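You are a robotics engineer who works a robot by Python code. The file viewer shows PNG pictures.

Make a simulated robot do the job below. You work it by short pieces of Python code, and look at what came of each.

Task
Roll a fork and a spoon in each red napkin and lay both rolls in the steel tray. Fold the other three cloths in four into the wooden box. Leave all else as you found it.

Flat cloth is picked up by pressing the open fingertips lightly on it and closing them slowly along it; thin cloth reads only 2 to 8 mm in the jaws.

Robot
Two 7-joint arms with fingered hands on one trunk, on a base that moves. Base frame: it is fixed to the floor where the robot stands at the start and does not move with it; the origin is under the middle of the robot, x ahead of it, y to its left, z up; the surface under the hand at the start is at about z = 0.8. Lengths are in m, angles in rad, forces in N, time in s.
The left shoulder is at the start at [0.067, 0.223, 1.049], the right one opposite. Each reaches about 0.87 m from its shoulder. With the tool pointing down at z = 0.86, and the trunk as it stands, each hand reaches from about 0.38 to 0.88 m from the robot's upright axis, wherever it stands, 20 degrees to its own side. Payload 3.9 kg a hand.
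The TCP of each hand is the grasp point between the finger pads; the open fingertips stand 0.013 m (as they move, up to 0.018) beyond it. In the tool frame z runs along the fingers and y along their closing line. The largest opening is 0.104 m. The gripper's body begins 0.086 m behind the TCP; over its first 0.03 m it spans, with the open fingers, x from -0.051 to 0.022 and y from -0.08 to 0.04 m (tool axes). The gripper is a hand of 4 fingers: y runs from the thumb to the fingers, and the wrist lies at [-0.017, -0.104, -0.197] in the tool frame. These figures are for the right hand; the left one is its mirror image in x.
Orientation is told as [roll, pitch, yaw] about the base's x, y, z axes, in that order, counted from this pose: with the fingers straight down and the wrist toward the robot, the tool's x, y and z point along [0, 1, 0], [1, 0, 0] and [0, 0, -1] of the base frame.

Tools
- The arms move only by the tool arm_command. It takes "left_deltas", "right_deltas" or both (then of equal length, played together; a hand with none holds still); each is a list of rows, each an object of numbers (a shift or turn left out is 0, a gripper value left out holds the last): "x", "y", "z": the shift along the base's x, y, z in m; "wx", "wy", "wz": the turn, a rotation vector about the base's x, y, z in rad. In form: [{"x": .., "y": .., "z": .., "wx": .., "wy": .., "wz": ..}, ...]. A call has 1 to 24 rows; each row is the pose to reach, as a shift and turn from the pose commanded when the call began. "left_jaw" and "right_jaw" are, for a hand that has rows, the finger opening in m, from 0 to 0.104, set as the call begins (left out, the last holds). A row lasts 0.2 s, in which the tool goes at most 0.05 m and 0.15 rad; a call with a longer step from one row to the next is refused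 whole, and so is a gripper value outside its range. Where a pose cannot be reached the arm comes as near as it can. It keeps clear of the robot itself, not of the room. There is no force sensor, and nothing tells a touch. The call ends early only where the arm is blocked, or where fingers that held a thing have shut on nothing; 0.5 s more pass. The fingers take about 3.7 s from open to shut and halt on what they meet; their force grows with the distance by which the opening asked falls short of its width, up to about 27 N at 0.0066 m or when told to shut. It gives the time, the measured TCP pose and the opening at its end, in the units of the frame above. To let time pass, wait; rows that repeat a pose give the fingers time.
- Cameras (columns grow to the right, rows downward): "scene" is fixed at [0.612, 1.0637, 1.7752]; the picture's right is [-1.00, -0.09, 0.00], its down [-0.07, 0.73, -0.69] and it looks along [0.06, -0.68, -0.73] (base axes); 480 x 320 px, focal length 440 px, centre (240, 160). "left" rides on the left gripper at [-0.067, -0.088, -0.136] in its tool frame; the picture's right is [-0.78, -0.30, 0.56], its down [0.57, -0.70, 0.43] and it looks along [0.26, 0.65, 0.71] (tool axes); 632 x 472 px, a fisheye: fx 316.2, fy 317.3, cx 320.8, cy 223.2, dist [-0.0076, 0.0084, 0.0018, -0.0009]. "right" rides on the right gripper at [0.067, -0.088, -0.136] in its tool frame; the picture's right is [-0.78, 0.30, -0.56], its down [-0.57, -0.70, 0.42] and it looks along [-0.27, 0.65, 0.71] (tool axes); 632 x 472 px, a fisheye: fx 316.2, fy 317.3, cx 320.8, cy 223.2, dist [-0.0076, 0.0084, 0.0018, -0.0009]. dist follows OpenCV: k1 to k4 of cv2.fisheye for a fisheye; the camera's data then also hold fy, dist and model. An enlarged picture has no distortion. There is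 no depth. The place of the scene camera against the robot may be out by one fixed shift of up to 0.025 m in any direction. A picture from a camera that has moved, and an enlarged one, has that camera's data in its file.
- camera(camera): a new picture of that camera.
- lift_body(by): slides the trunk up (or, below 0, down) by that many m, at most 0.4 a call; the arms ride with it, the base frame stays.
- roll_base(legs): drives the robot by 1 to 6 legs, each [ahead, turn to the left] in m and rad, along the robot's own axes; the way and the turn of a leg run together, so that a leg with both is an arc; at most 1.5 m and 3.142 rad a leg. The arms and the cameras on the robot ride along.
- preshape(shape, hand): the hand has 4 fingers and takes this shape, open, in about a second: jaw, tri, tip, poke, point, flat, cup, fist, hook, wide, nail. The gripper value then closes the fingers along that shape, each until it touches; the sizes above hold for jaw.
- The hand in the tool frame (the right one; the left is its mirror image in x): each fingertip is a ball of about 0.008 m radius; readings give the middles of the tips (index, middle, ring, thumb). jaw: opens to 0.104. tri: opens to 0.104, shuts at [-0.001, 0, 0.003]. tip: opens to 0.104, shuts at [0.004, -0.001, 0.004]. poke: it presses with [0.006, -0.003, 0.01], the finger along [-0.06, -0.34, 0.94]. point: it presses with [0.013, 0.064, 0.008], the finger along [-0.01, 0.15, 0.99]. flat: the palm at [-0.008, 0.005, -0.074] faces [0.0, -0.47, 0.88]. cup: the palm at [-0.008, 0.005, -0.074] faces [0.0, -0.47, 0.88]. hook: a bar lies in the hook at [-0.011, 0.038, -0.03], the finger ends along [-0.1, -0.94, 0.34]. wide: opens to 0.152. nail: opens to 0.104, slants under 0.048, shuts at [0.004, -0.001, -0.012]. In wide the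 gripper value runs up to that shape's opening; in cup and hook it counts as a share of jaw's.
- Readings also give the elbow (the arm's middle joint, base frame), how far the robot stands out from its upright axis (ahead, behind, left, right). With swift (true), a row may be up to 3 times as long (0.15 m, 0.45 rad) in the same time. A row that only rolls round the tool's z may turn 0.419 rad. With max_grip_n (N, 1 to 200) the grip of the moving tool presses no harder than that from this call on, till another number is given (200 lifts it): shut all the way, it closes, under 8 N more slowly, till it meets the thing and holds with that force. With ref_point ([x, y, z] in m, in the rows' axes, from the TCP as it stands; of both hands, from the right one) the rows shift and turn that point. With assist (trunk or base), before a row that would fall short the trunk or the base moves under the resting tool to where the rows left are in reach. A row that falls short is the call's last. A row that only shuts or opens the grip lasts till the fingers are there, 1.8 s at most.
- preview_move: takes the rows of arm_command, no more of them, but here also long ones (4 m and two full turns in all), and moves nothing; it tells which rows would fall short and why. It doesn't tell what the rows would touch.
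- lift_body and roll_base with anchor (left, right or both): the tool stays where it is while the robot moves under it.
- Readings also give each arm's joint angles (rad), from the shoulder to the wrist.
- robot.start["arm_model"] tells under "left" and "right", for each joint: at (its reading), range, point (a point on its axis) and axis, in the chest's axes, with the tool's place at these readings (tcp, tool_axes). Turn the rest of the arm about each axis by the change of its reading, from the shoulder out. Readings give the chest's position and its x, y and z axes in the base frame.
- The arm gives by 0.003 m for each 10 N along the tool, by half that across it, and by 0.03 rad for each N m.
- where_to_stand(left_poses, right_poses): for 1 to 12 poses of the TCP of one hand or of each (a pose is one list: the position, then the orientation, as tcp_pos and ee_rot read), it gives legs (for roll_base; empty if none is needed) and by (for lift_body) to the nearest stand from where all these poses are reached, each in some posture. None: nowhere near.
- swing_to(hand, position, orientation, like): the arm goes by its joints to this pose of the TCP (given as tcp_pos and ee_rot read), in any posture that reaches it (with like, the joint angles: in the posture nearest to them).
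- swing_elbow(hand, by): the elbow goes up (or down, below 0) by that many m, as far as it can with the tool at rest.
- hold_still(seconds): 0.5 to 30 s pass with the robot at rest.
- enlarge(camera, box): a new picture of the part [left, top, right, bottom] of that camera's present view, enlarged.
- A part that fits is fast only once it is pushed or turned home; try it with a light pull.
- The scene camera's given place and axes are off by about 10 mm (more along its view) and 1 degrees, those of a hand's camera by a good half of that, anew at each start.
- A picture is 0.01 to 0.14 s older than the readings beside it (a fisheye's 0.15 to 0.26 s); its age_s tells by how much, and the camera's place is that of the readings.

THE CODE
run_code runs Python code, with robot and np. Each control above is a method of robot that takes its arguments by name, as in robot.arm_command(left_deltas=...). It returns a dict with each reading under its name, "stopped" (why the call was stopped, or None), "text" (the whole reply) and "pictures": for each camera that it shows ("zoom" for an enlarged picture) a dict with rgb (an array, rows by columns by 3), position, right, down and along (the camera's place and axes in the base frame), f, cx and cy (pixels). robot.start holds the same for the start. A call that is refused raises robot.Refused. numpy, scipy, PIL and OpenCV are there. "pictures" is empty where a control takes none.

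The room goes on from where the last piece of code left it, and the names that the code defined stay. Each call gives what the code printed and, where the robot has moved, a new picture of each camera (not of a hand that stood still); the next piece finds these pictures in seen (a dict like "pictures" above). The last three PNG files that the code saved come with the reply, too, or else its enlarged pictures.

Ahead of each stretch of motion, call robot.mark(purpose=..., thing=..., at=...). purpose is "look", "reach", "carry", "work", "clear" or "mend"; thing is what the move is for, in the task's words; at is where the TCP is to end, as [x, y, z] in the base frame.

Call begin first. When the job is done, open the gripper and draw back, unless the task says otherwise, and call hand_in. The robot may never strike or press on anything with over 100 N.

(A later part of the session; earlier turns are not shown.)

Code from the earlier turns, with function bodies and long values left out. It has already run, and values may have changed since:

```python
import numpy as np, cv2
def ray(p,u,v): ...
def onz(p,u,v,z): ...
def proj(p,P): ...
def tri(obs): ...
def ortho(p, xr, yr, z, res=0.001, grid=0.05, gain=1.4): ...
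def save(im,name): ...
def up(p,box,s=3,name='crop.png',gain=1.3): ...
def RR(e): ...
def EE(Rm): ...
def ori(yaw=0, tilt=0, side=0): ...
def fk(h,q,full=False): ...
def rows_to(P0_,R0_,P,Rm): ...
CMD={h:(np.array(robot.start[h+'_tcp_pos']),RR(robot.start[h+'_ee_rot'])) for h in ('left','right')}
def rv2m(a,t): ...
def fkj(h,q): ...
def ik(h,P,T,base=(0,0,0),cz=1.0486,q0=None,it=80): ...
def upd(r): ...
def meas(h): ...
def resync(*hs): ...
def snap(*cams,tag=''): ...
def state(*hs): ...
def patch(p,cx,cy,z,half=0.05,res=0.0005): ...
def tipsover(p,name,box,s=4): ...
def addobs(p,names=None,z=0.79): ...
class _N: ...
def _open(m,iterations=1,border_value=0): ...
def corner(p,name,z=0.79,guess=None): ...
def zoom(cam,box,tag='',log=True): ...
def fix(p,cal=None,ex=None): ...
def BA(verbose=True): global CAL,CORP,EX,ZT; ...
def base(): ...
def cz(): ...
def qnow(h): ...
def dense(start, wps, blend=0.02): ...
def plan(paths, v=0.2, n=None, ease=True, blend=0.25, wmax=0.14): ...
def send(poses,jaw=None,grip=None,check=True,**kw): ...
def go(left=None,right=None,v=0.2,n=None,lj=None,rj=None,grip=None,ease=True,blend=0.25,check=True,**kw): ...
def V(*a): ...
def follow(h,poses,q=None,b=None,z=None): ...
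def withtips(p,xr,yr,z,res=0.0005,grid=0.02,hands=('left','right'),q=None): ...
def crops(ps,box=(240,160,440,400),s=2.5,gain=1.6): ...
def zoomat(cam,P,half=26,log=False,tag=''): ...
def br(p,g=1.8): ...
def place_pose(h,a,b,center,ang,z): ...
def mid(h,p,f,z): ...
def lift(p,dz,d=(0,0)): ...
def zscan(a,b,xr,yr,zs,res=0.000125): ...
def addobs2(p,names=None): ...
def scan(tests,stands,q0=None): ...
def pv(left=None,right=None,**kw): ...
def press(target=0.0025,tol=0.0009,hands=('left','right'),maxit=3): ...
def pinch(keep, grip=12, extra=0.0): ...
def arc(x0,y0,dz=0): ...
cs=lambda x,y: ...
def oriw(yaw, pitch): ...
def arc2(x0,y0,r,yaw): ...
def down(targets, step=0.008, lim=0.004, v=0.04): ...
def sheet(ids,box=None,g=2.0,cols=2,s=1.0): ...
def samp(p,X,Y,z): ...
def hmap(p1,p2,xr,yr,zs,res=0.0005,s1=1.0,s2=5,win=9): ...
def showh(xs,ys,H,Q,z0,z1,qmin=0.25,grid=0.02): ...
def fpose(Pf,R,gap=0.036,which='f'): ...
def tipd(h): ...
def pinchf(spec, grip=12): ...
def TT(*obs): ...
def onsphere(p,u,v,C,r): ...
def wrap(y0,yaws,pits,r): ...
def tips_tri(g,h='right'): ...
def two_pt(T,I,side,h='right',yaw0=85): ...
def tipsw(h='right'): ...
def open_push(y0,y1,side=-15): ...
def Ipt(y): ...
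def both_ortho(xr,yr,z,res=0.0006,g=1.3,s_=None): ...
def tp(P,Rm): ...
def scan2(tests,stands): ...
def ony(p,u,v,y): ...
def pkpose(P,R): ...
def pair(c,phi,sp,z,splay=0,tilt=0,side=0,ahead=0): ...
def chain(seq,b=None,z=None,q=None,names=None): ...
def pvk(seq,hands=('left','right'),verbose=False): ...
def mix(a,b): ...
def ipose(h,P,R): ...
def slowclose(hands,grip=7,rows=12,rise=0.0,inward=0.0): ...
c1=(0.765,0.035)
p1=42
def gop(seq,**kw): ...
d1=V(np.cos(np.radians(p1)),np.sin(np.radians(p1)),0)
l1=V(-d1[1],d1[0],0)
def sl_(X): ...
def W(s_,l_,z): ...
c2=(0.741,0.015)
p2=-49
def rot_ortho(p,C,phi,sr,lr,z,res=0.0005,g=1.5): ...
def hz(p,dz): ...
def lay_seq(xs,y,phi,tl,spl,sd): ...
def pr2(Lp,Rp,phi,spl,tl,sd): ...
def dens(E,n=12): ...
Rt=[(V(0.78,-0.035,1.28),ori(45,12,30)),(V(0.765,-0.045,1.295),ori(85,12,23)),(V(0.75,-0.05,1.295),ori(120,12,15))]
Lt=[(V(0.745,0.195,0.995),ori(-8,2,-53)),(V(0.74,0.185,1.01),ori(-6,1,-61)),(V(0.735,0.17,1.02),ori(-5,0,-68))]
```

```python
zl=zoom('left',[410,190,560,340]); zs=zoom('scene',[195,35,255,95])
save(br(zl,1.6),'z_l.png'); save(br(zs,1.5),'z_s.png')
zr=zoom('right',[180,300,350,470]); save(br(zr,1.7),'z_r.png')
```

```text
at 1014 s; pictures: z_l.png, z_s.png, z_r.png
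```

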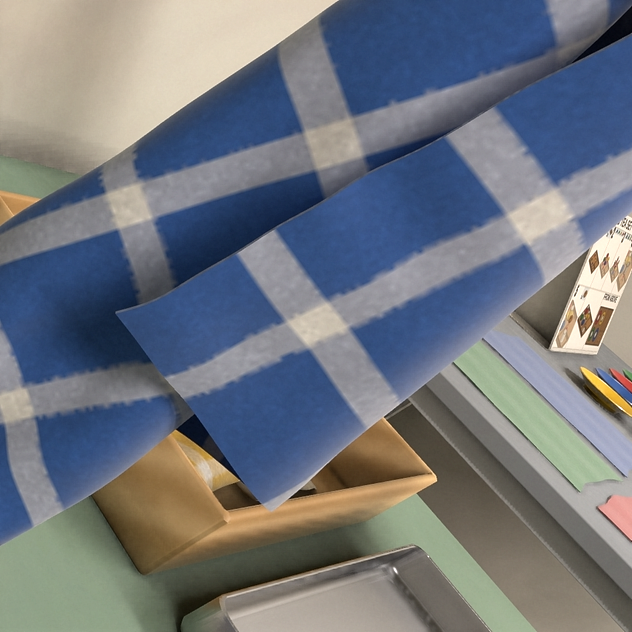

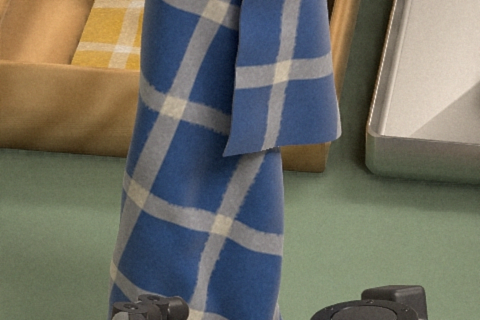

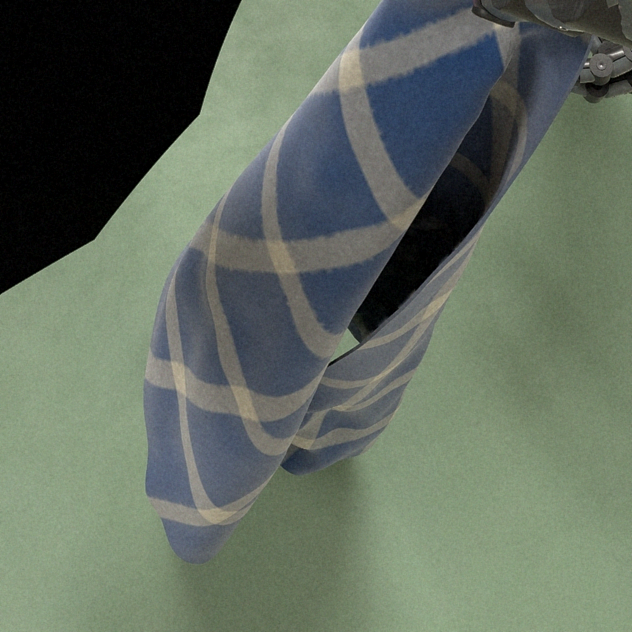

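```python
pts={'N':((zl,116,312),(zs,223,155)),
'x1':((zl,318,323),(zs,282,72)),
's1':((zl,256,241),(zs,235,77)),
'e1':((zl,175,388),(zs,270,149)),
'f':((zl,268,508),(zs,340,139)),
'b1':((zl,128,205),(zs,173,107)),
'b2':((zl,15,405),(zs,222,224)),
'b3':((zl,334,145),(zs,218,13)),
}
G={}
for k,o in pts.items():
    X,e=TT(*o); G[k]=X; print(k,X,e)
u=G['e1']-G['N']; u/=np.linalg.norm(u); w=G['s1']-G['N']; w/=np.linalg.norm(w); n=np.cross(u,w); n/=np.linalg.norm(n)
print(u,w,n,np.linalg.norm(G['e1']-G['N']),np.linalg.norm(G['s1']-G['N']))
print([ (k,round(float((G[k]-G['N'])@n),4)) for k in G])
```

```text
N [0.7538 0.0085 1.0137] [0.0018, 0.0018]
x1 [ 0.7248 -0.0241  1.0473] [0.0016, 0.0016]
s1 [ 0.7478 -0.0035  1.0558] [0.0015, 0.0015]
e1 [ 0.7307 -0.0122  1.005 ] [0.0021, 0.0021]
f [ 0.6946 -0.0522  0.9876] [0.0016, 0.0016]
b1 [ 0.7818 -0.0035  1.0345] [0.0018, 0.0018]
b2 [ 0.757  -0.0064  0.9563] [0.0019, 0.0019]
b3 [ 0.7575 -0.0134  1.0877] [0.0019, 0.0019]
[-0.7171 -0.6426 -0.2701] [-0.1358 -0.2716  0.9528] [-0.6856  0.72    0.1075] 0.032214748175331175 0.04418608378211405
[('N', 0.0), ('x1', 0.0), ('s1', 0.0), ('e1', -0.0), ('f', -0.0059), ('b1', -0.0256), ('b2', -0.0191), ('b3', -0.0103)]
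at 1014 s; pictures: none, as the robot has not moved
```

```python
Pi=G['N']+0.010*u+0.021*w-0.009*n
print(Pi)
for yw,sd,tl in [(-20,-68,0),(-20,-62,0),(-15,-66,0),(-25,-62,0),(-20,-66,8)]:
    R=ori(yw,tl,sd)
    a=ipose('left',Pi+V(0.024,0.06,0.0),R); b=ipose('left',Pi+V(0.014,0.018,0.0),R); c=ipose('left',Pi,R)
    print(yw,sd,tl,a[0] if isinstance(a,tuple) else a); pv(left=[a,b,c])
```

```text
[ 0.7499 -0.0101  1.03  ]
-20 -68 0 [0.7524 0.0656 1.0231]
6 every row is in reach
-20 -62 0 [0.7527 0.0663 1.0239]
6 every row is in reach
-15 -66 0 [0.7512 0.0639 1.0234]
6 every row is in reach
-25 -62 0 [0.7542 0.0681 1.0239]
6 every row is in reach
-20 -66 8 [0.7536 0.0655 1.0199]
6 every row is in reach
at 1014 s; pictures: scene
```

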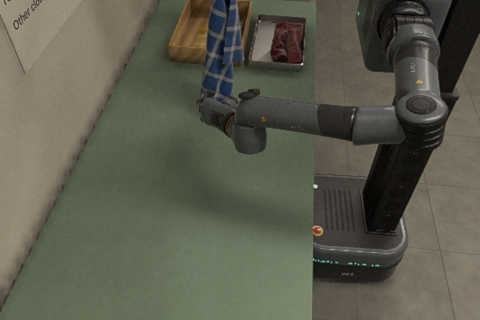

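```python
Rg=ori(-22,0,-66)
a=ipose('left',Pi+V(0.020,0.042,0.0),Rg)
robot.mark(purpose='reach',thing='blue cloth: second corner',at=[float(x) for x in ipose('left',Pi,Rg)[0]])
r=go(left=[a],v=0.1)
state('left')
robot.hold_still(seconds=0.5)
zl=zoom('left',[290,190,450,350]); zs=zoom('scene',[195,40,255,100])
save(br(zl,1.6),'z_l.png'); save(br(zs,1.5),'z_s.png')
print(tipsw('left'))
print([proj(fix(zl),G[k]) for k in ['N','x1','s1','e1']],[proj(fix(zs),G[k]) for k in ['N','x1','s1','e1']])
```

```text
t 1015.9 stopped None base [0.2308, -0.0775, 0.007] chest z 1.2106
left pos [0.7496, 0.0474, 1.0238] err [ 0.0005 -0.0012  0.0004] rot [-1.154, 0.002, -0.38] gap 0.0358 q [0.417, 1.244, -0.466, 1.929, 2.309, -0.752, 0.201] elb [0.404, 0.4029, 1.1319]
   tips [[-0.0092, 0.0256, 0.0043], [0.0113, 0.025, 0.0038], [0.0297, -0.0079, -0.0541], [0.0002, -0.0259, 0.0017]]
{'index': array([0.7705, 0.0308, 1.0304]), 'middle': array([0.7732, 0.0392, 1.0119]), 'ring': array([0.7651, 0.1074, 1.0186]), 'thumb': array([0.725 , 0.0556, 1.023 ])}
[array([234.8004, 332.447 ]), array([554.5187, 300.3859]), array([440.8437, 187.1114]), array([350.5061, 430.8674])] [array([220.5064, 130.5652]), array([279.0471,  46.2964]), array([232.362 ,  51.7713]), array([266.7361, 124.2364])]
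at 1016 s; pictures: scene, left, z_l.png, z_s.png
```

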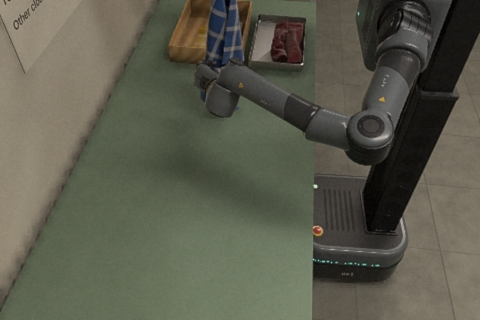

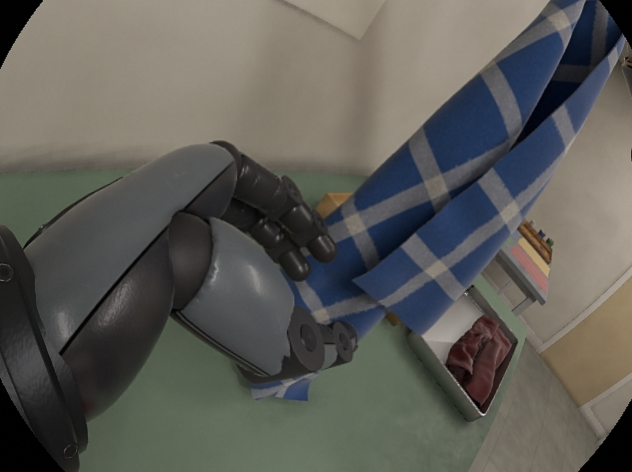

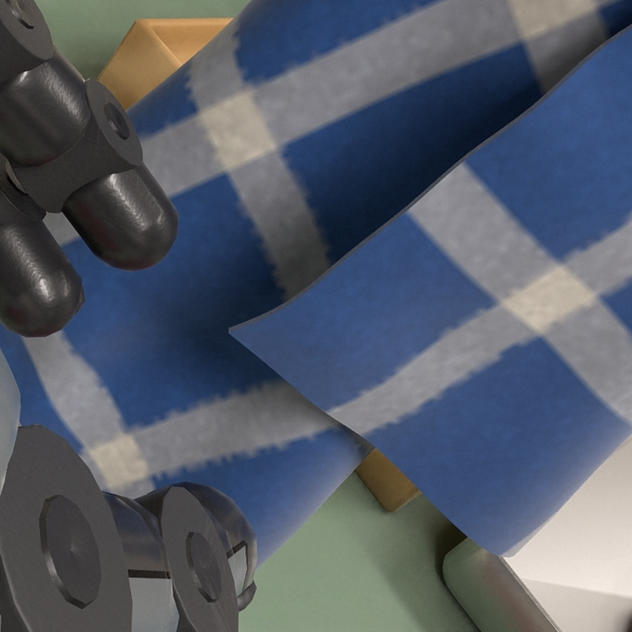

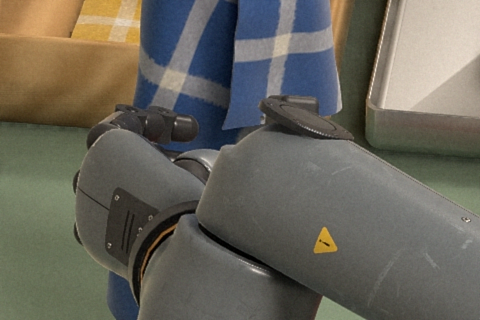

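```python
b=ipose('left',Pi+V(0.013,0.014,0.0),Rg); c=ipose('left',Pi+V(0.001,-0.001,0),Rg)
r=go(left=[b,c],v=0.05)
state('left')
zl=zoom('left',[270,190,430,350]); zs=zoom('scene',[195,40,255,100])
save(br(zl,1.7),'z_l.png'); save(br(zs,1.5),'z_s.png')
print(tipsw('left'))
```

```text
t 1018.0 stopped None base [0.2308, -0.0775, 0.007] chest z 1.2097
left pos [0.7303, 0.0048, 1.0235] err [ 0.0002 -0.0008  0.0001] rot [-1.152, 0.002, -0.379] gap 0.0358 q [0.461, 1.269, -0.564, 2.061, 2.232, -0.606, 0.302] elb [0.4089, 0.4038, 1.1391]
   tips [[-0.0092, 0.0256, 0.0043], [0.0113, 0.025, 0.0038], [0.0297, -0.0079, -0.0541], [0.0002, -0.0259, 0.0017]]
{'index': array([ 0.7513, -0.0118,  1.0301]), 'middle': array([ 0.7539, -0.0034,  1.0116]), 'ring': array([0.7457, 0.0649, 1.0184]), 'thumb': array([0.7057, 0.013 , 1.0227])}
at 1018 s; pictures: scene, left, z_l.png, z_s.png
```

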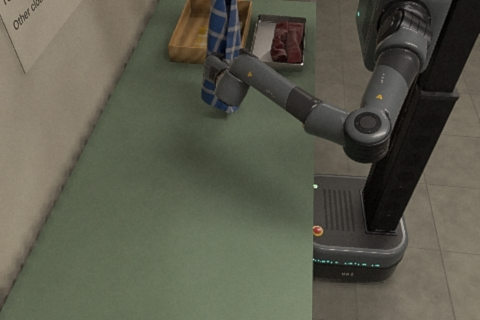

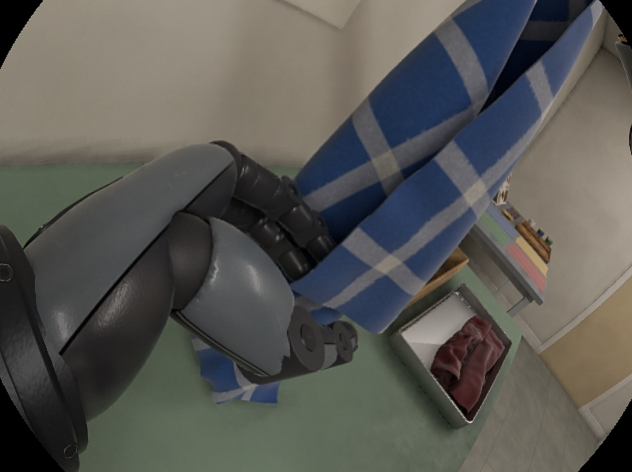

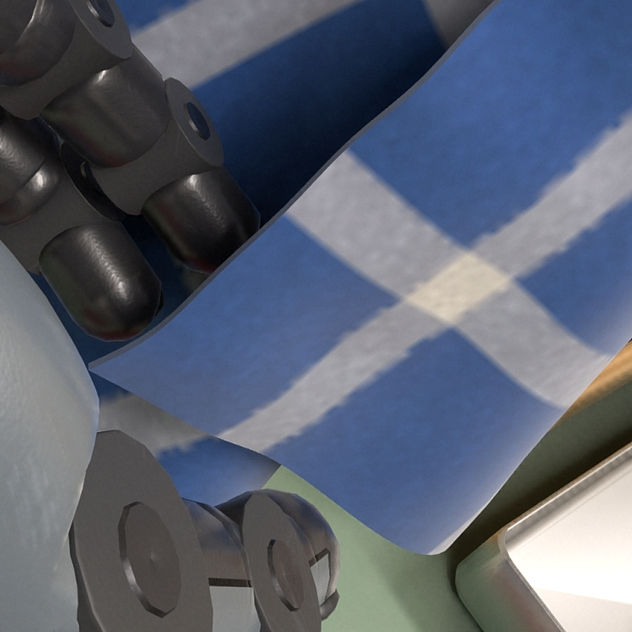

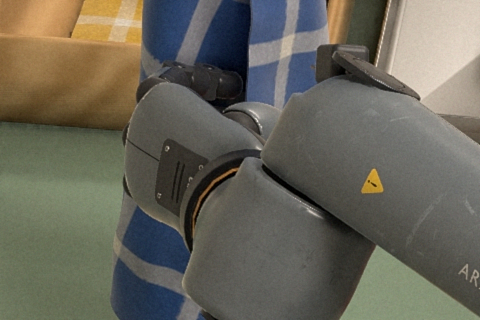

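```python
x1,e=TT((zl,455,285),(zs,287,47)); s1,e2=TT((zl,316,184),(zs,247,54)); print(x1,e,s1,e2, G['x1'],G['s1'])
P,R=CMD['left']
tool=lambda X:(R.T@(X-P))
print('x1',tool(x1),'s1',tool(s1))
# corner by ray at 0.044 from s1
pp=fix(zl)
def ray(p,u_,v_):
    d=np.array(p['along'])+(u_-p['cx'])/p['f']*np.array(p['right'])+(v_-p['cy'])/p['f']*np.array(p['down']); return np.array(p['position']),d/np.linalg.norm(d)
o,d=ray(pp,90,367)
ts=np.linspace(0.1,0.25,1501); Xs=o+ts[:,None]*d
err=(np.linalg.norm(Xs-s1,axis=1)-0.0442)**2+(np.linalg.norm(Xs-x1,axis=1)-np.linalg.norm(G['N']-G['x1']))**2
for i in np.where((err[1:-1]<err[:-2])&(err[1:-1]<err[2:]))[0]+1: print(Xs[i],tool(Xs[i]),np.sqrt(err[i]))
```

```text
[ 0.7198 -0.0141  1.0532] [0.0005, 0.0005] [ 0.7399 -0.0013  1.0553] [0.0009, 0.0009] [ 0.7248 -0.0241  1.0473] [ 0.7478 -0.0035  1.0558]
x1 [-0.0362 -0.0022  0.0081] s1 [-0.0303  0.0117 -0.0105]
[0.7321 0.0391 1.0413] [-0.0034 -0.0107 -0.0364] 0.0010900443362049615
[0.7444 0.0126 1.013 ] [ 0.0143  0.0106 -0.0066] 0.0010569523461878886
at 1018 s; pictures: none, as the robot has not moved
```

```python
P,R=CMD['left']
robot.mark(purpose='reach',thing='blue cloth: pinch the second corner',at=[float(x) for x in P+0.004*R[:,2]])
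r=go(left=[(P+0.0045*R[:,2]+0.002*R[:,1],R)],n=9,lj=0.0,grip=14)
state('left'); print(tipd('left'),tipd('right'))
zl=zoom('left',[270,190,430,350]); save(br(zl,1.7),'z_l.png')
```

```text
t 1022.1 stopped None base [0.2308, -0.0775, 0.007] chest z 1.2097
left pos [0.7312, 0.0007, 1.0222] err [ 0.0008 -0.0003  0.0006] rot [-1.154, 0.002, -0.379] gap 0.0 q [0.471, 1.26, -0.578, 2.061, 2.218, -0.597, 0.314] elb [0.411, 0.403, 1.1369]
   tips [[-0.0066, 0.0023, 0.0043], [0.0106, 0.0003, 0.0035], [0.0301, -0.0047, -0.0633], [0.0003, -0.0103, 0.0046]]
(np.float64(0.0126), np.float64(0.0106)) (np.float64(0.0149), np.float64(0.0111))
at 1022 s; pictures: scene, left, z_l.png
```

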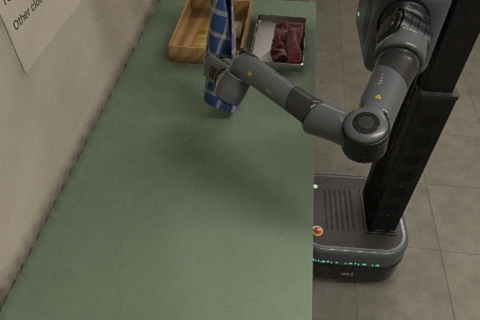

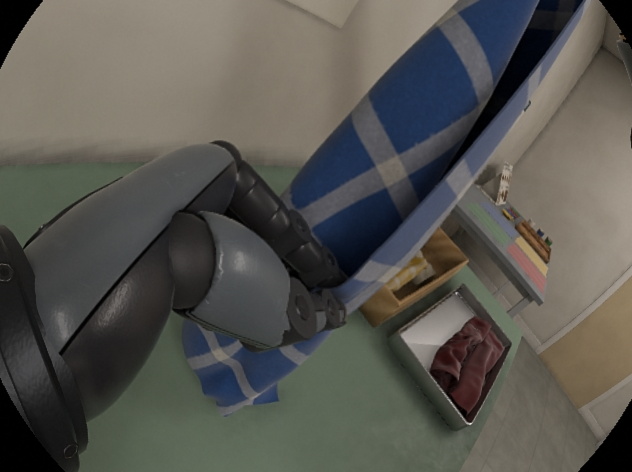

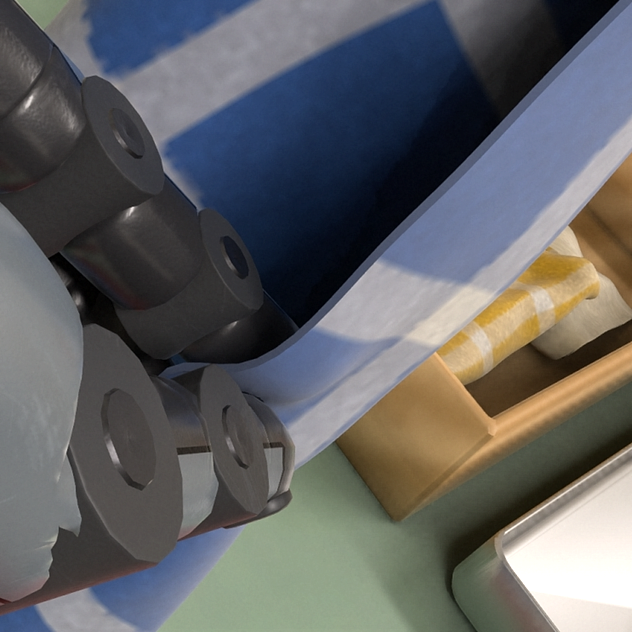

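```python
PKh={'right':V(0.0035,-0.001,0.004),'left':V(-0.0035,-0.003,0.004)}
def pk(h): 
    P,R=CMD[h]; return P+R@PKh[h]
def atpk(h,X,R): return (np.array(X)-R@PKh[h],R)
D0=np.linalg.norm(pk('left')-pk('right')); print(pk('left'),pk('right'),D0)
def lev(c,ang,D,RL,RR,dx=0):
    d=V(dx,np.cos(np.radians(ang)),-np.sin(np.radians(ang))); d/=np.linalg.norm(d)
    return atpk('left',V(*c)+d*D/2,RL),atpk('right',V(*c)-d*D/2,RR)
seq=[lev((0.745,0.0,1.165),62,0.262,ori(-17,2,-58),ori(95,10,15),-0.05),
     lev((0.765,0.03,1.19),42,0.255,ori(-10,6,-45),ori(60,10,20),-0.03),
     lev((0.81,0.05,1.22),20,0.258,ori(-4,12,-28),ori(28,14,26),0),
     lev((0.89,0.06,1.24),0,0.268,ori(0,20,-12),ori(2,20,30),0)]
print(pvk(seq))
pv(left=[s_[0] for s_ in seq],right=[s_[1] for s_ in seq])
```

```text
[ 0.7257 -0.0026  1.0231] [ 0.7464 -0.0525  1.2919] 0.27415786229703254
Traceback (most recent call last):
  File "code402", line 13, in <module>
    print(pvk(seq))
          ~~~^^^^^
  File "code317", line 2, in pvk
    t=robot.preview_move(**{h+'_deltas':[rows_to(*CMD[h],*p[h]) for p in seq] for h in hands})['text']
                                                          ~^^^
TypeError: tuple indices must be integers or slices, not str
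at 1022 s; pictures: none, as the robot has not moved
```

```python
def lev(c,ang,D,RL,RR,dx=0):
    d=V(dx,np.cos(np.radians(ang)),-np.sin(np.radians(ang))); d/=np.linalg.norm(d)
    return {'left':atpk('left',V(*c)+d*D/2,RL),'right':atpk('right',V(*c)-d*D/2,RR)}
seq=[lev((0.745,0.0,1.165),62,0.262,ori(-17,2,-58),ori(95,10,15),-0.05),
     lev((0.765,0.03,1.19),42,0.255,ori(-10,6,-45),ori(60,10,20),-0.03),
     lev((0.81,0.05,1.22),20,0.258,ori(-4,12,-28),ori(28,14,26),0),
     lev((0.89,0.06,1.24),0,0.268,ori(0,20,-12),ori(2,20,30),0)]
pv(left=[s_['left'] for s_ in seq],right=[s_['right'] for s_ in seq])
def fl(x,z,tl,D=0.268,y=0.06,sl=-10,sr=28): return lev((x,y,z),0,D,ori(0,tl,sl),ori(0,tl,sr))
lay=[fl(1.035,1.228,30),fl(0.97,1.17,30),fl(0.77,0.98,28),fl(0.63,0.85,24),fl(0.575,0.822,22)]
print(pvk(seq+lay))
```

```text
16 every row is in reach
every row is in reach
at 1022 s; pictures: scene
```

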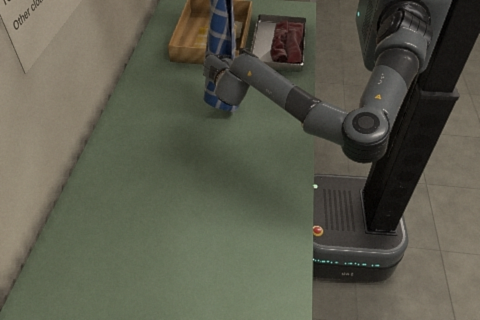

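```python
seq2=seq+[fl(1.0,1.245,27)]
robot.mark(purpose='work',thing='blue cloth: spread it by two corners',at=[1.0,0.06,1.245])
r=gop(seq2,v=0.13,n=24)
state(); print(tipd('left'),tipd('right'))
robot.hold_still(seconds=1.5)
s=snap('scene','left','right')
```

```text
t 1027.7 stopped None base [0.2308, -0.0775, 0.007] chest z 1.2112
left pos [1.0015, 0.1975, 1.2498] err [ 0.0003 -0.0006  0.0005] rot [-0.169, -0.475, -0.004] gap 0.0 q [1.18, 1.147, -0.733, 1.515, 1.018, -0.895, 0.7] elb [0.5168, 0.3501, 1.2278]
   tips [[-0.0066, 0.0023, 0.0043], [0.0112, -0.0012, 0.0027], [0.0301, -0.0047, -0.0633], [0.0003, -0.0103, 0.0046]]
right pos [0.999, -0.0797, 1.2468] err [-0.001  -0.0007 -0.0003] rot [0.489, -0.473, 0.004] gap 0.0 q [1.422, 0.805, -1.049, 1.494, 0.787, -0.782, 1.302] elb [0.5882, -0.417, 1.2391]
   tips [[0.007, 0.0065, 0.0049], [-0.0109, 0.0011, 0.0043], [-0.0291, -0.0051, -0.0646], [0.0, -0.0064, 0.0028]]
(np.float64(0.0126), np.float64(0.0091)) (np.float64(0.0129), np.float64(0.0075))
at 1029 s; pictures: scene, right, left
```

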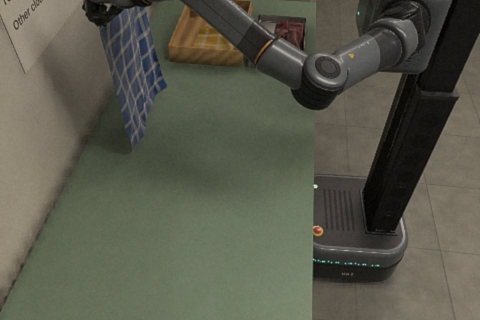

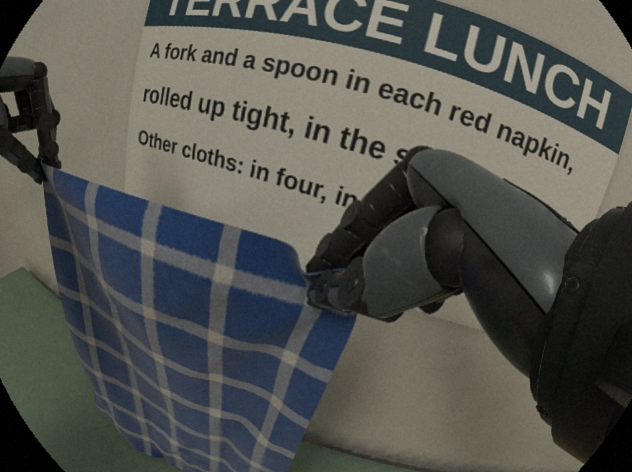

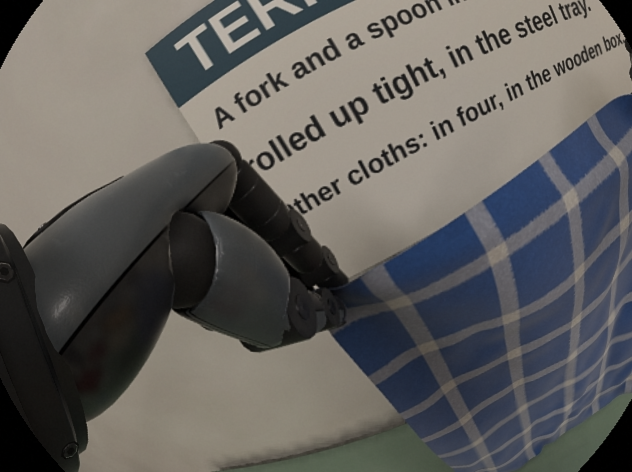

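```python
zs=zoom('scene',[85,0,205,150]); save(br(zs,1.4),'z_s.png')
zr=zoom('right',[200,200,400,400]); save(br(zr,1.9),'z_r.png')
print(ony(fix(s['scene']),132,145,0.205), ony(fix(s['scene']),167,87,-0.09))
```

```text
[0.9941 0.205  0.8582] [ 0.9523 -0.09    0.8424]
at 1030 s; pictures: z_s.png, z_r.png
```

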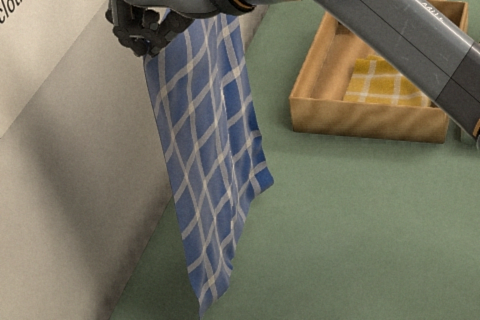

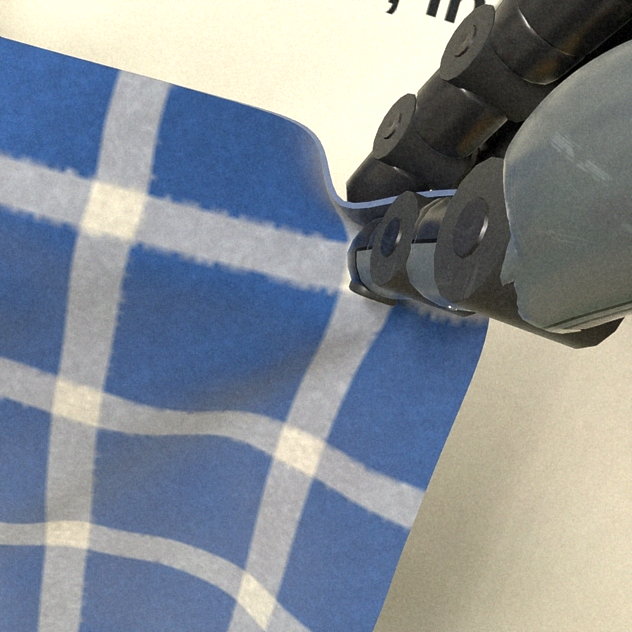

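```python
lay=[fl(1.035,1.222,30),fl(0.965,1.18,30),fl(0.88,1.115,30),fl(0.76,0.99,29),fl(0.635,0.865,26),fl(0.578,0.821,24)]
print(pvk(lay))
robot.mark(purpose='work',thing='blue cloth: lay it flat on the table',at=[0.578,0.06,0.821])
r=gop(lay[:1],v=0.08)
r=gop(lay[1:3],v=0.11)
zs=zoom('scene',[100,60,220,180]); save(br(zs,1.4),'z_s.png')
state(); print(tipd('left'),tipd('right'))
```

```text
every row is in reach
t 1034.1 stopped None base [0.2308, -0.0775, 0.007] chest z 1.2105
left pos [0.8808, 0.197, 1.1196] err [-0.0001 -0.0011  0.0002] rot [-0.178, -0.525, 0.0] gap 0.0 q [0.489, 1.459, -0.525, 2.091, 0.552, -0.653, 1.213] elb [0.3909, 0.4192, 1.1919]
   tips [[-0.0066, 0.0023, 0.0043], [0.0112, -0.0012, 0.0027], [0.0301, -0.0047, -0.0633], [0.0003, -0.0103, 0.0046]]
right pos [0.88, -0.0798, 1.1165] err [ 0.0001 -0.0008 -0.0006] rot [0.492, -0.524, -0.005] gap 0.0 q [0.967, 0.934, -1.018, 2.014, 0.201, -0.874, 1.66] elb [0.5332, -0.4832, 1.1411]
   tips [[0.007, 0.0065, 0.0049], [-0.0109, 0.0011, 0.0043], [-0.0291, -0.0051, -0.0646], [0.0, -0.0064, 0.0028]]
(np.float64(0.0126), np.float64(0.0091)) (np.float64(0.0129), np.float64(0.0075))
at 1034 s; pictures: scene, right, left, z_s.png
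```

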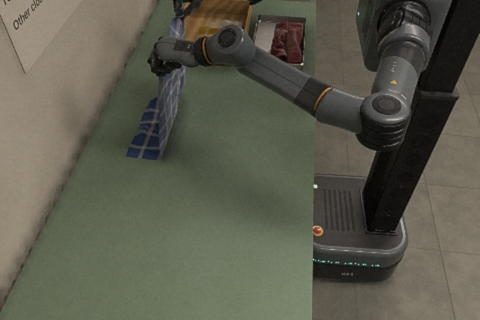

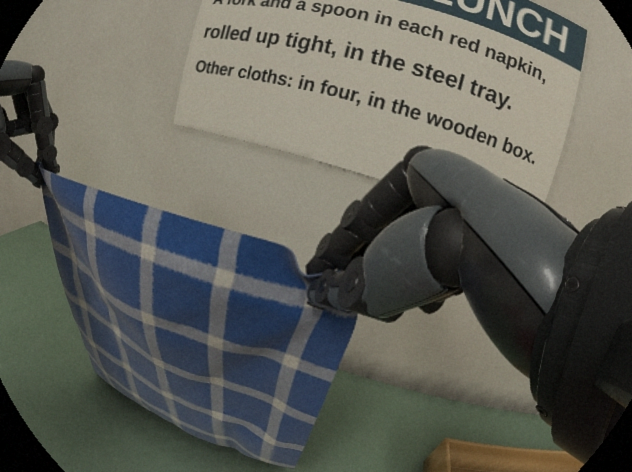

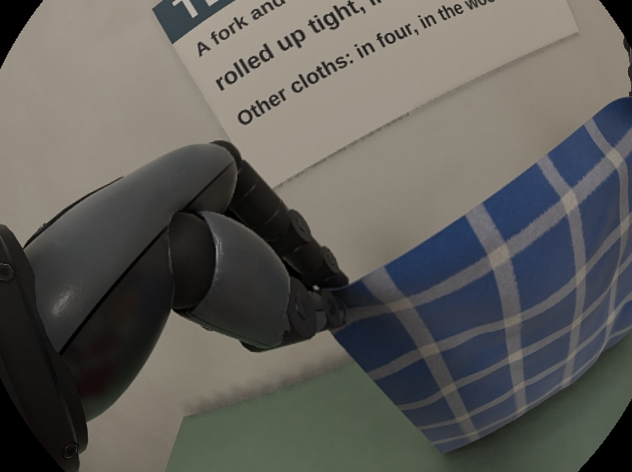

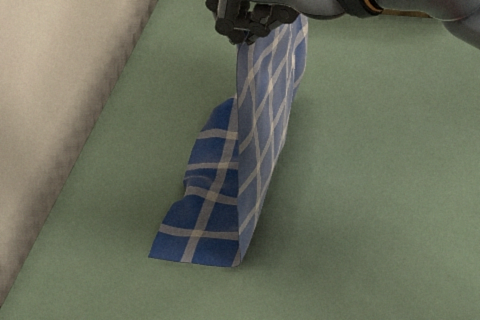

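```python
zs=zoom('scene',[120,85,180,165]); save(br(zs,1.5),'z_s.png')
save(ortho(fix(zs),(0.82,1.05),(-0.15,0.27),0.799,res=0.0007),'o.png')
zr=zoom('right',[200,380,340,472]); save(br(zr,2.0),'z_r.png')
```

```text
at 1035 s; pictures: z_s.png, o.png, z_r.png
```

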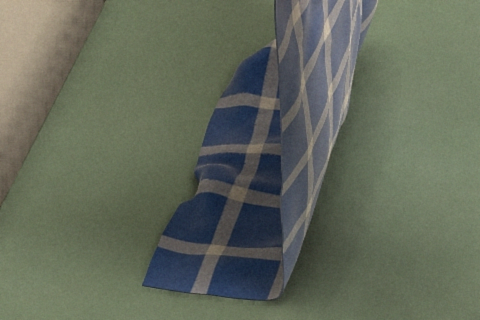

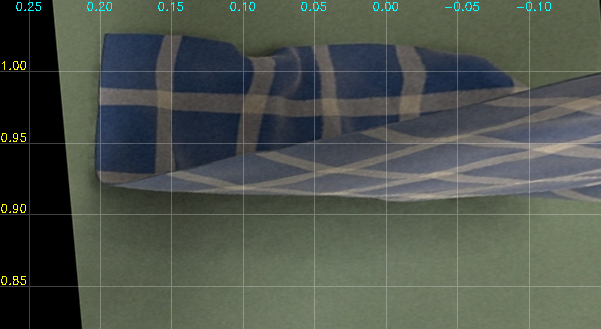

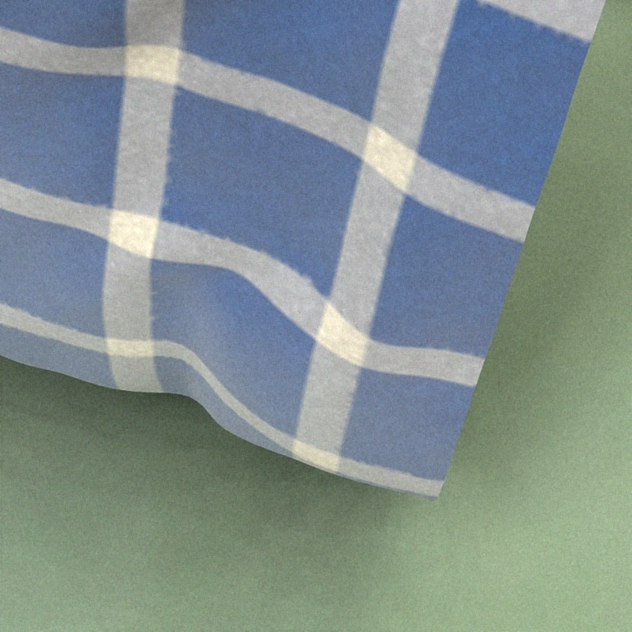

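```python
lay=[fl(0.80,1.115,30),fl(0.73,0.99,28),fl(0.615,0.865,24),fl(0.56,0.821,20)]
print(pvk(lay))
r=gop([fl(0.80,1.115,30)],v=0.09)
zs=zoom('scene',[130,85,200,165]); save(br(zs,1.5),'z_s.png')
save(ortho(fix(zs),(0.78,1.05),(-0.15,0.27),0.799,res=0.0007),'o.png')
```

```text
every row is in reach
at 1037 s; pictures: scene, right, left, z_s.png, o.png
```

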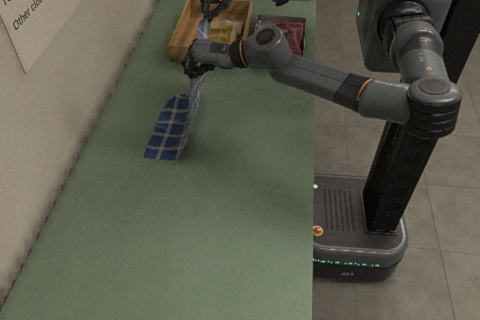

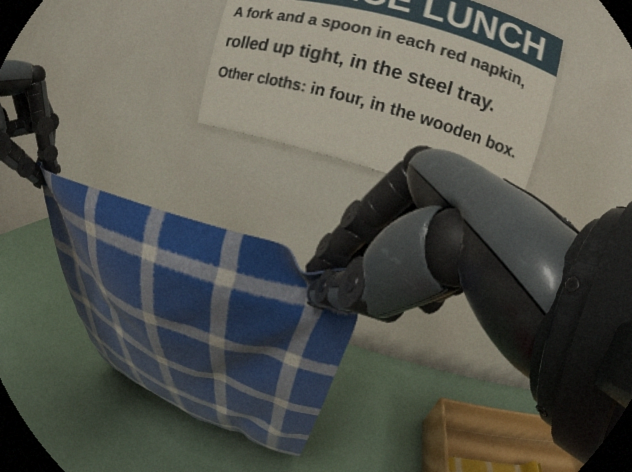

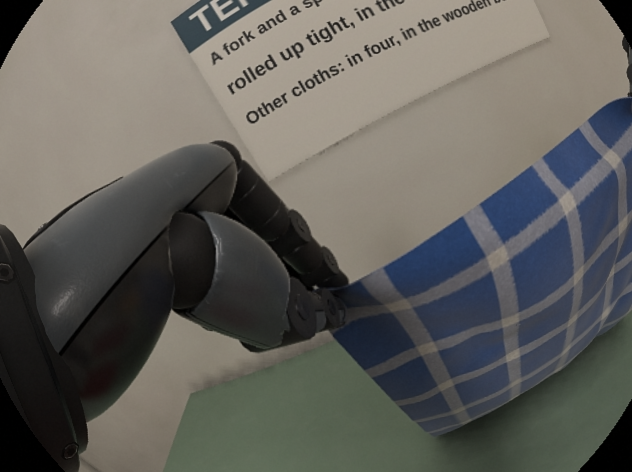

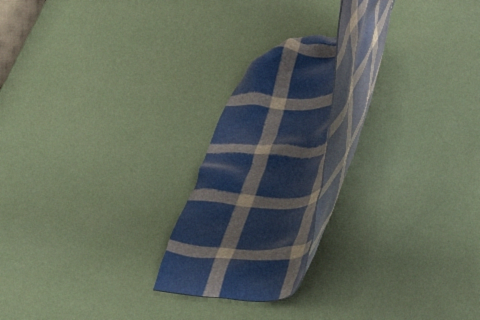

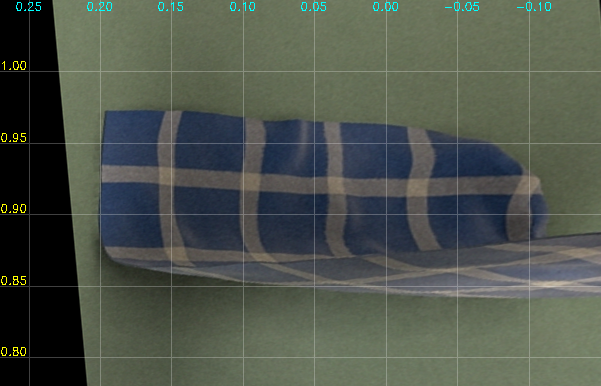

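```python
lay=[fl(0.715,0.995,28),fl(0.605,0.868,24),fl(0.560,0.821,22)]
print(pvk(lay))
r=gop(lay,v=0.13)
state(); print(tipd('left'),tipd('right'))
print(tipsw('left'),tipsw('right'))
s=snap('scene','left','right')
save(ortho(fix(s['scene']),(0.5,1.05),(-0.2,0.3),0.799,res=0.0009),'o.png')
```

```text
every row is in reach
t 1041.5 stopped None base [0.2309, -0.0775, 0.007] chest z 1.2108
left pos [0.5619, 0.1978, 0.825] err [ 0.0004 -0.0003 -0.0002] rot [-0.176, -0.386, 0.003] gap 0.0 q [-0.986, 0.709, -0.178, 2.276, -0.529, -0.148, 1.157] elb [0.0751, 0.2942, 1.088]
   tips [[-0.0066, 0.0023, 0.0043], [0.0112, -0.0012, 0.0027], [0.0301, -0.0047, -0.0633], [0.0003, -0.0103, 0.0046]]
right pos [0.5593, -0.0801, 0.8224] err [-0.0009 -0.0011 -0.0007] rot [0.487, -0.386, -0.002] gap 0.0 q [0.143, 0.923, -1.473, 2.161, -1.016, -0.986, 2.173] elb [0.3458, -0.5158, 1.0159]
   tips [[0.007, 0.0065, 0.0049], [-0.0109, 0.0011, 0.0043], [-0.0291, -0.0051, -0.0646], [0.0, -0.0064, 0.0028]]
(np.float64(0.0126), np.float64(0.0091)) (np.float64(0.0129), np.float64(0.0075))
{'index': array([0.5652, 0.1906, 0.823 ]), 'middle': array([0.5625, 0.2084, 0.8203]), 'ring': array([0.5359, 0.2384, 0.8761]), 'thumb': array([0.5541, 0.1973, 0.8169])} {'index': array([ 0.5657, -0.0716,  0.8239]), 'middle': array([ 0.5637, -0.0877,  0.8146]), 'ring': array([ 0.5381, -0.136 ,  0.8608]), 'thumb': array([ 0.5543, -0.0788,  0.8177])}
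at 1042 s; pictures: scene, right, left, o.png
```

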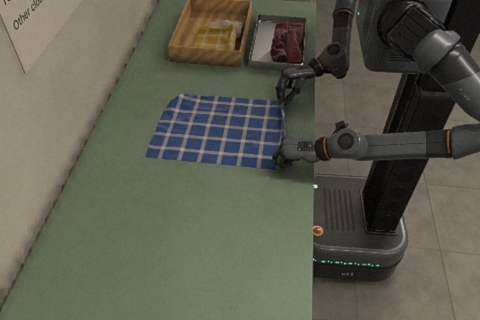

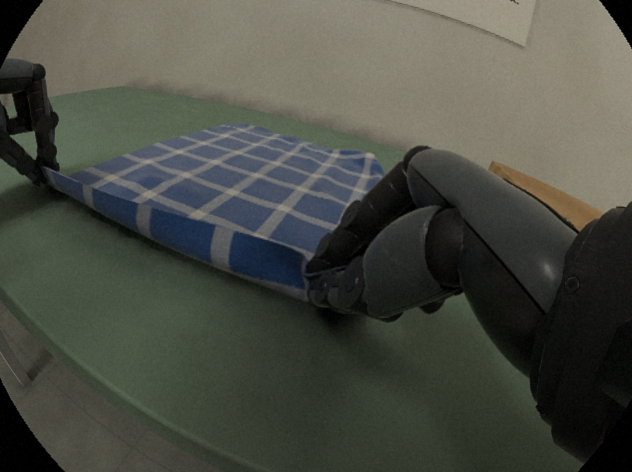

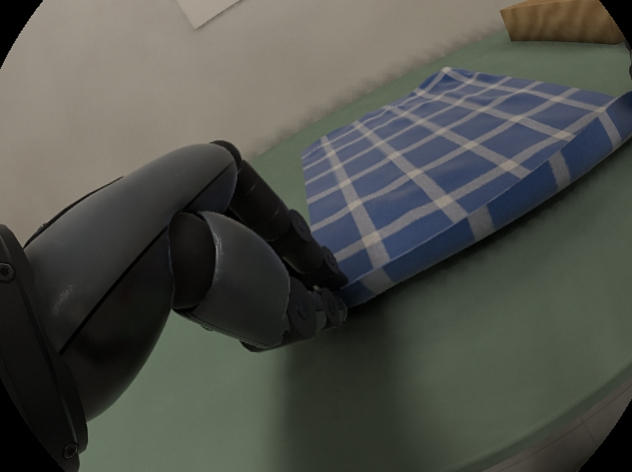

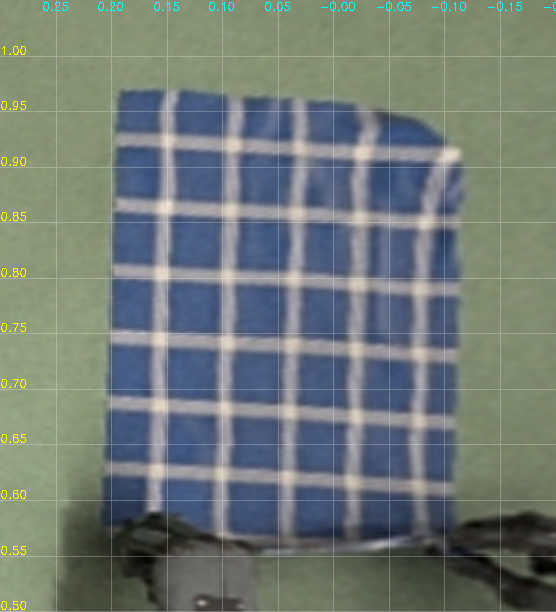

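```python
print(c1,p1,d1,l1,sl_,W,c2,p2)
t_=pair(V(0.75,0.05),0,0.26,0.85,5,1.5,7.5)
from scipy.spatial.transform import Rotation as Rot
for h in t_: print(h,t_[h][0],t_[h][1].round(3).tolist())
rel=[fl(0.548,0.822,22),fl(0.527,0.824,21),fl(0.512,0.835,19),fl(0.515,0.875,16)]
print(pvk(rel))
```

```text
(0.765, 0.035) 42 [0.7431 0.6691 0.    ] [-0.6691  0.7431  0.    ] <function sl_ at 0x7fc68630cf40> <function W at 0x7fc686341940> (0.741, 0.015) -49
left [0.75 0.18 0.85] [[0.09, 0.996, 0.015], [0.988, -0.087, -0.13], [-0.128, 0.026, -0.991]]
right [ 0.75 -0.08  0.85] [[-0.09, 0.996, 0.015], [0.988, 0.087, 0.13], [0.128, 0.026, -0.991]]
right hand would fall short: row 4 (row 4: the arm would meet the robot's body; short by 0.01 m and 0.017 rad; the last pose is in reach with the trunk moved by 0.05 m; with assist the robot looks for a place from which the rows a
at 1042 s; pictures: scene
```

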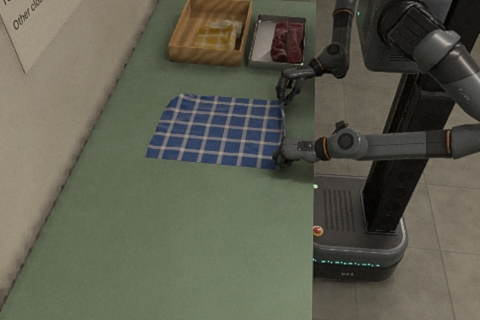

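```python
rel=[fl(0.552,0.822,21),fl(0.530,0.825,18),fl(0.522,0.838,14),fl(0.54,0.875,10)]
print(pvk(rel))
t_=pvk(rel)
if 'every row' in t_:
    robot.mark(purpose='clear',thing='blue cloth: let go of the corners',at=[0.54,0.06,0.875])
    r=gop(rel,n=14,lj=0.034,rj=0.034)
    state()
    s=snap('scene','left','right')
    save(ortho(fix(s['scene']),(0.48,1.05),(-0.2,0.3),0.799,res=0.0009),'o.png')
```

```text
every row is in reach
t 1047.3 stopped None base [0.2308, -0.0775, 0.007] chest z 1.211
left pos [0.542, 0.1975, 0.8792] err [-0.0004 -0.0006  0.0004] rot [-0.173, -0.178, 0.0] gap 0.0344 q [-0.353, 2.187, -0.846, 2.471, -1.04, -0.681, 2.862] elb [0.3341, 0.393, 1.3502]
   tips [[-0.0091, 0.0253, 0.004], [0.0117, 0.0256, 0.004], [0.0301, -0.0073, -0.054], [0.0, -0.0261, 0.0019]]
right pos [0.5406, -0.0802, 0.8769] err [-0.0001 -0.0012 -0.0001] rot [0.485, -0.173, 0.002] gap 0.0348 q [0.192, 0.986, -1.468, 2.461, -0.632, -1.121, 1.936] elb [0.357, -0.5271, 1.0321]
   tips [[0.0087, 0.0254, 0.0042], [-0.0112, 0.025, 0.0039], [-0.0301, -0.0075, -0.0541], [0.0006, -0.0266, 0.003]]
at 1047 s; pictures: scene, right, left, o.png
```

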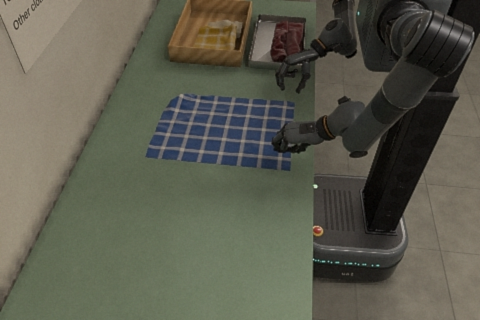

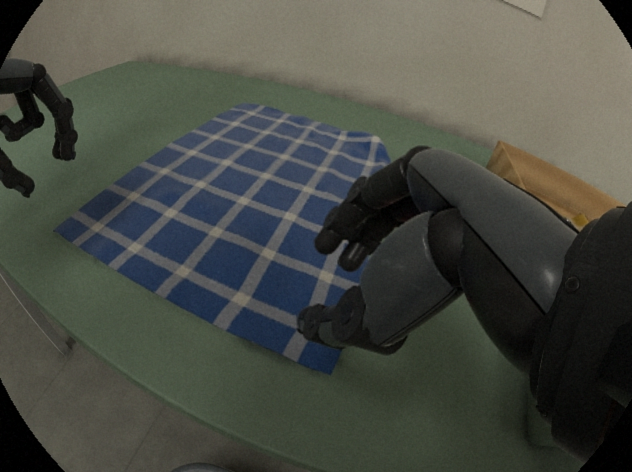

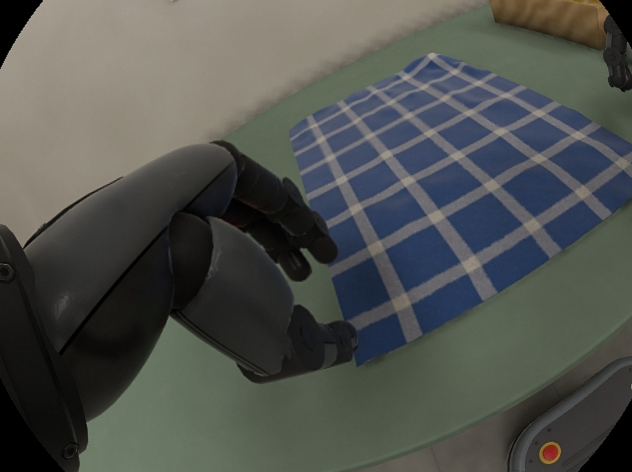

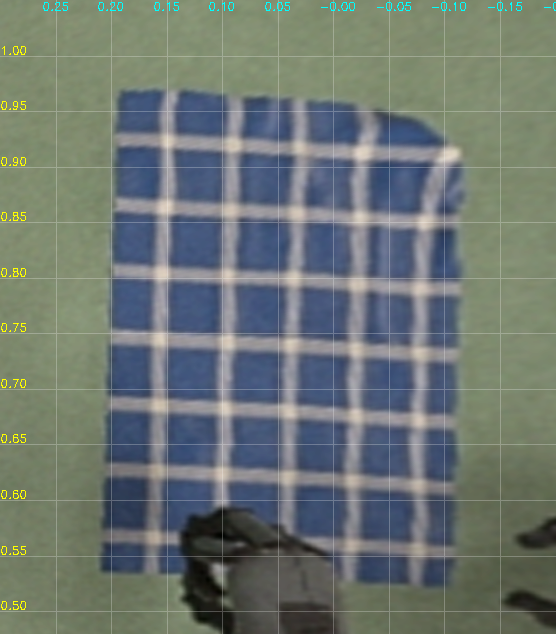

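```python
save(ortho(fix(s['left']),(0.5,1.0),(-0.15,0.25),0.799,res=0.0007),'o_l.png')
save(ortho(fix(s['right']),(0.5,1.0),(-0.15,0.25),0.799,res=0.0007,gain=1.8),'o_r.png')
import dis
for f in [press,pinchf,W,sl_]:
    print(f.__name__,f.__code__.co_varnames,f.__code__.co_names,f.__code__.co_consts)
```

```text
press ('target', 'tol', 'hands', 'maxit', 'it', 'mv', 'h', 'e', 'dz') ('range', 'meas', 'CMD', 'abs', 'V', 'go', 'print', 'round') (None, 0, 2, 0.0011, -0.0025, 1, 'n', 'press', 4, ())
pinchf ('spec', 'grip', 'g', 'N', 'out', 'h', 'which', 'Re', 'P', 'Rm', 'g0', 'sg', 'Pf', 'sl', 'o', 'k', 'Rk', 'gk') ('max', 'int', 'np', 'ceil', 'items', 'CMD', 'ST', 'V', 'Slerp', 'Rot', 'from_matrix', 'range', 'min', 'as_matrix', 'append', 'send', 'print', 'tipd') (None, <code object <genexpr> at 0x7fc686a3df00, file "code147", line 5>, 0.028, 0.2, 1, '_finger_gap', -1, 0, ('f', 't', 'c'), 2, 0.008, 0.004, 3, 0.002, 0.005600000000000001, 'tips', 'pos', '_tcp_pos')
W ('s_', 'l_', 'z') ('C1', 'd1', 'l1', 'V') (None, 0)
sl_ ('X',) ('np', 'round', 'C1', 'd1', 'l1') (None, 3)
at 1047 s; pictures: o_l.png, o_r.png
```

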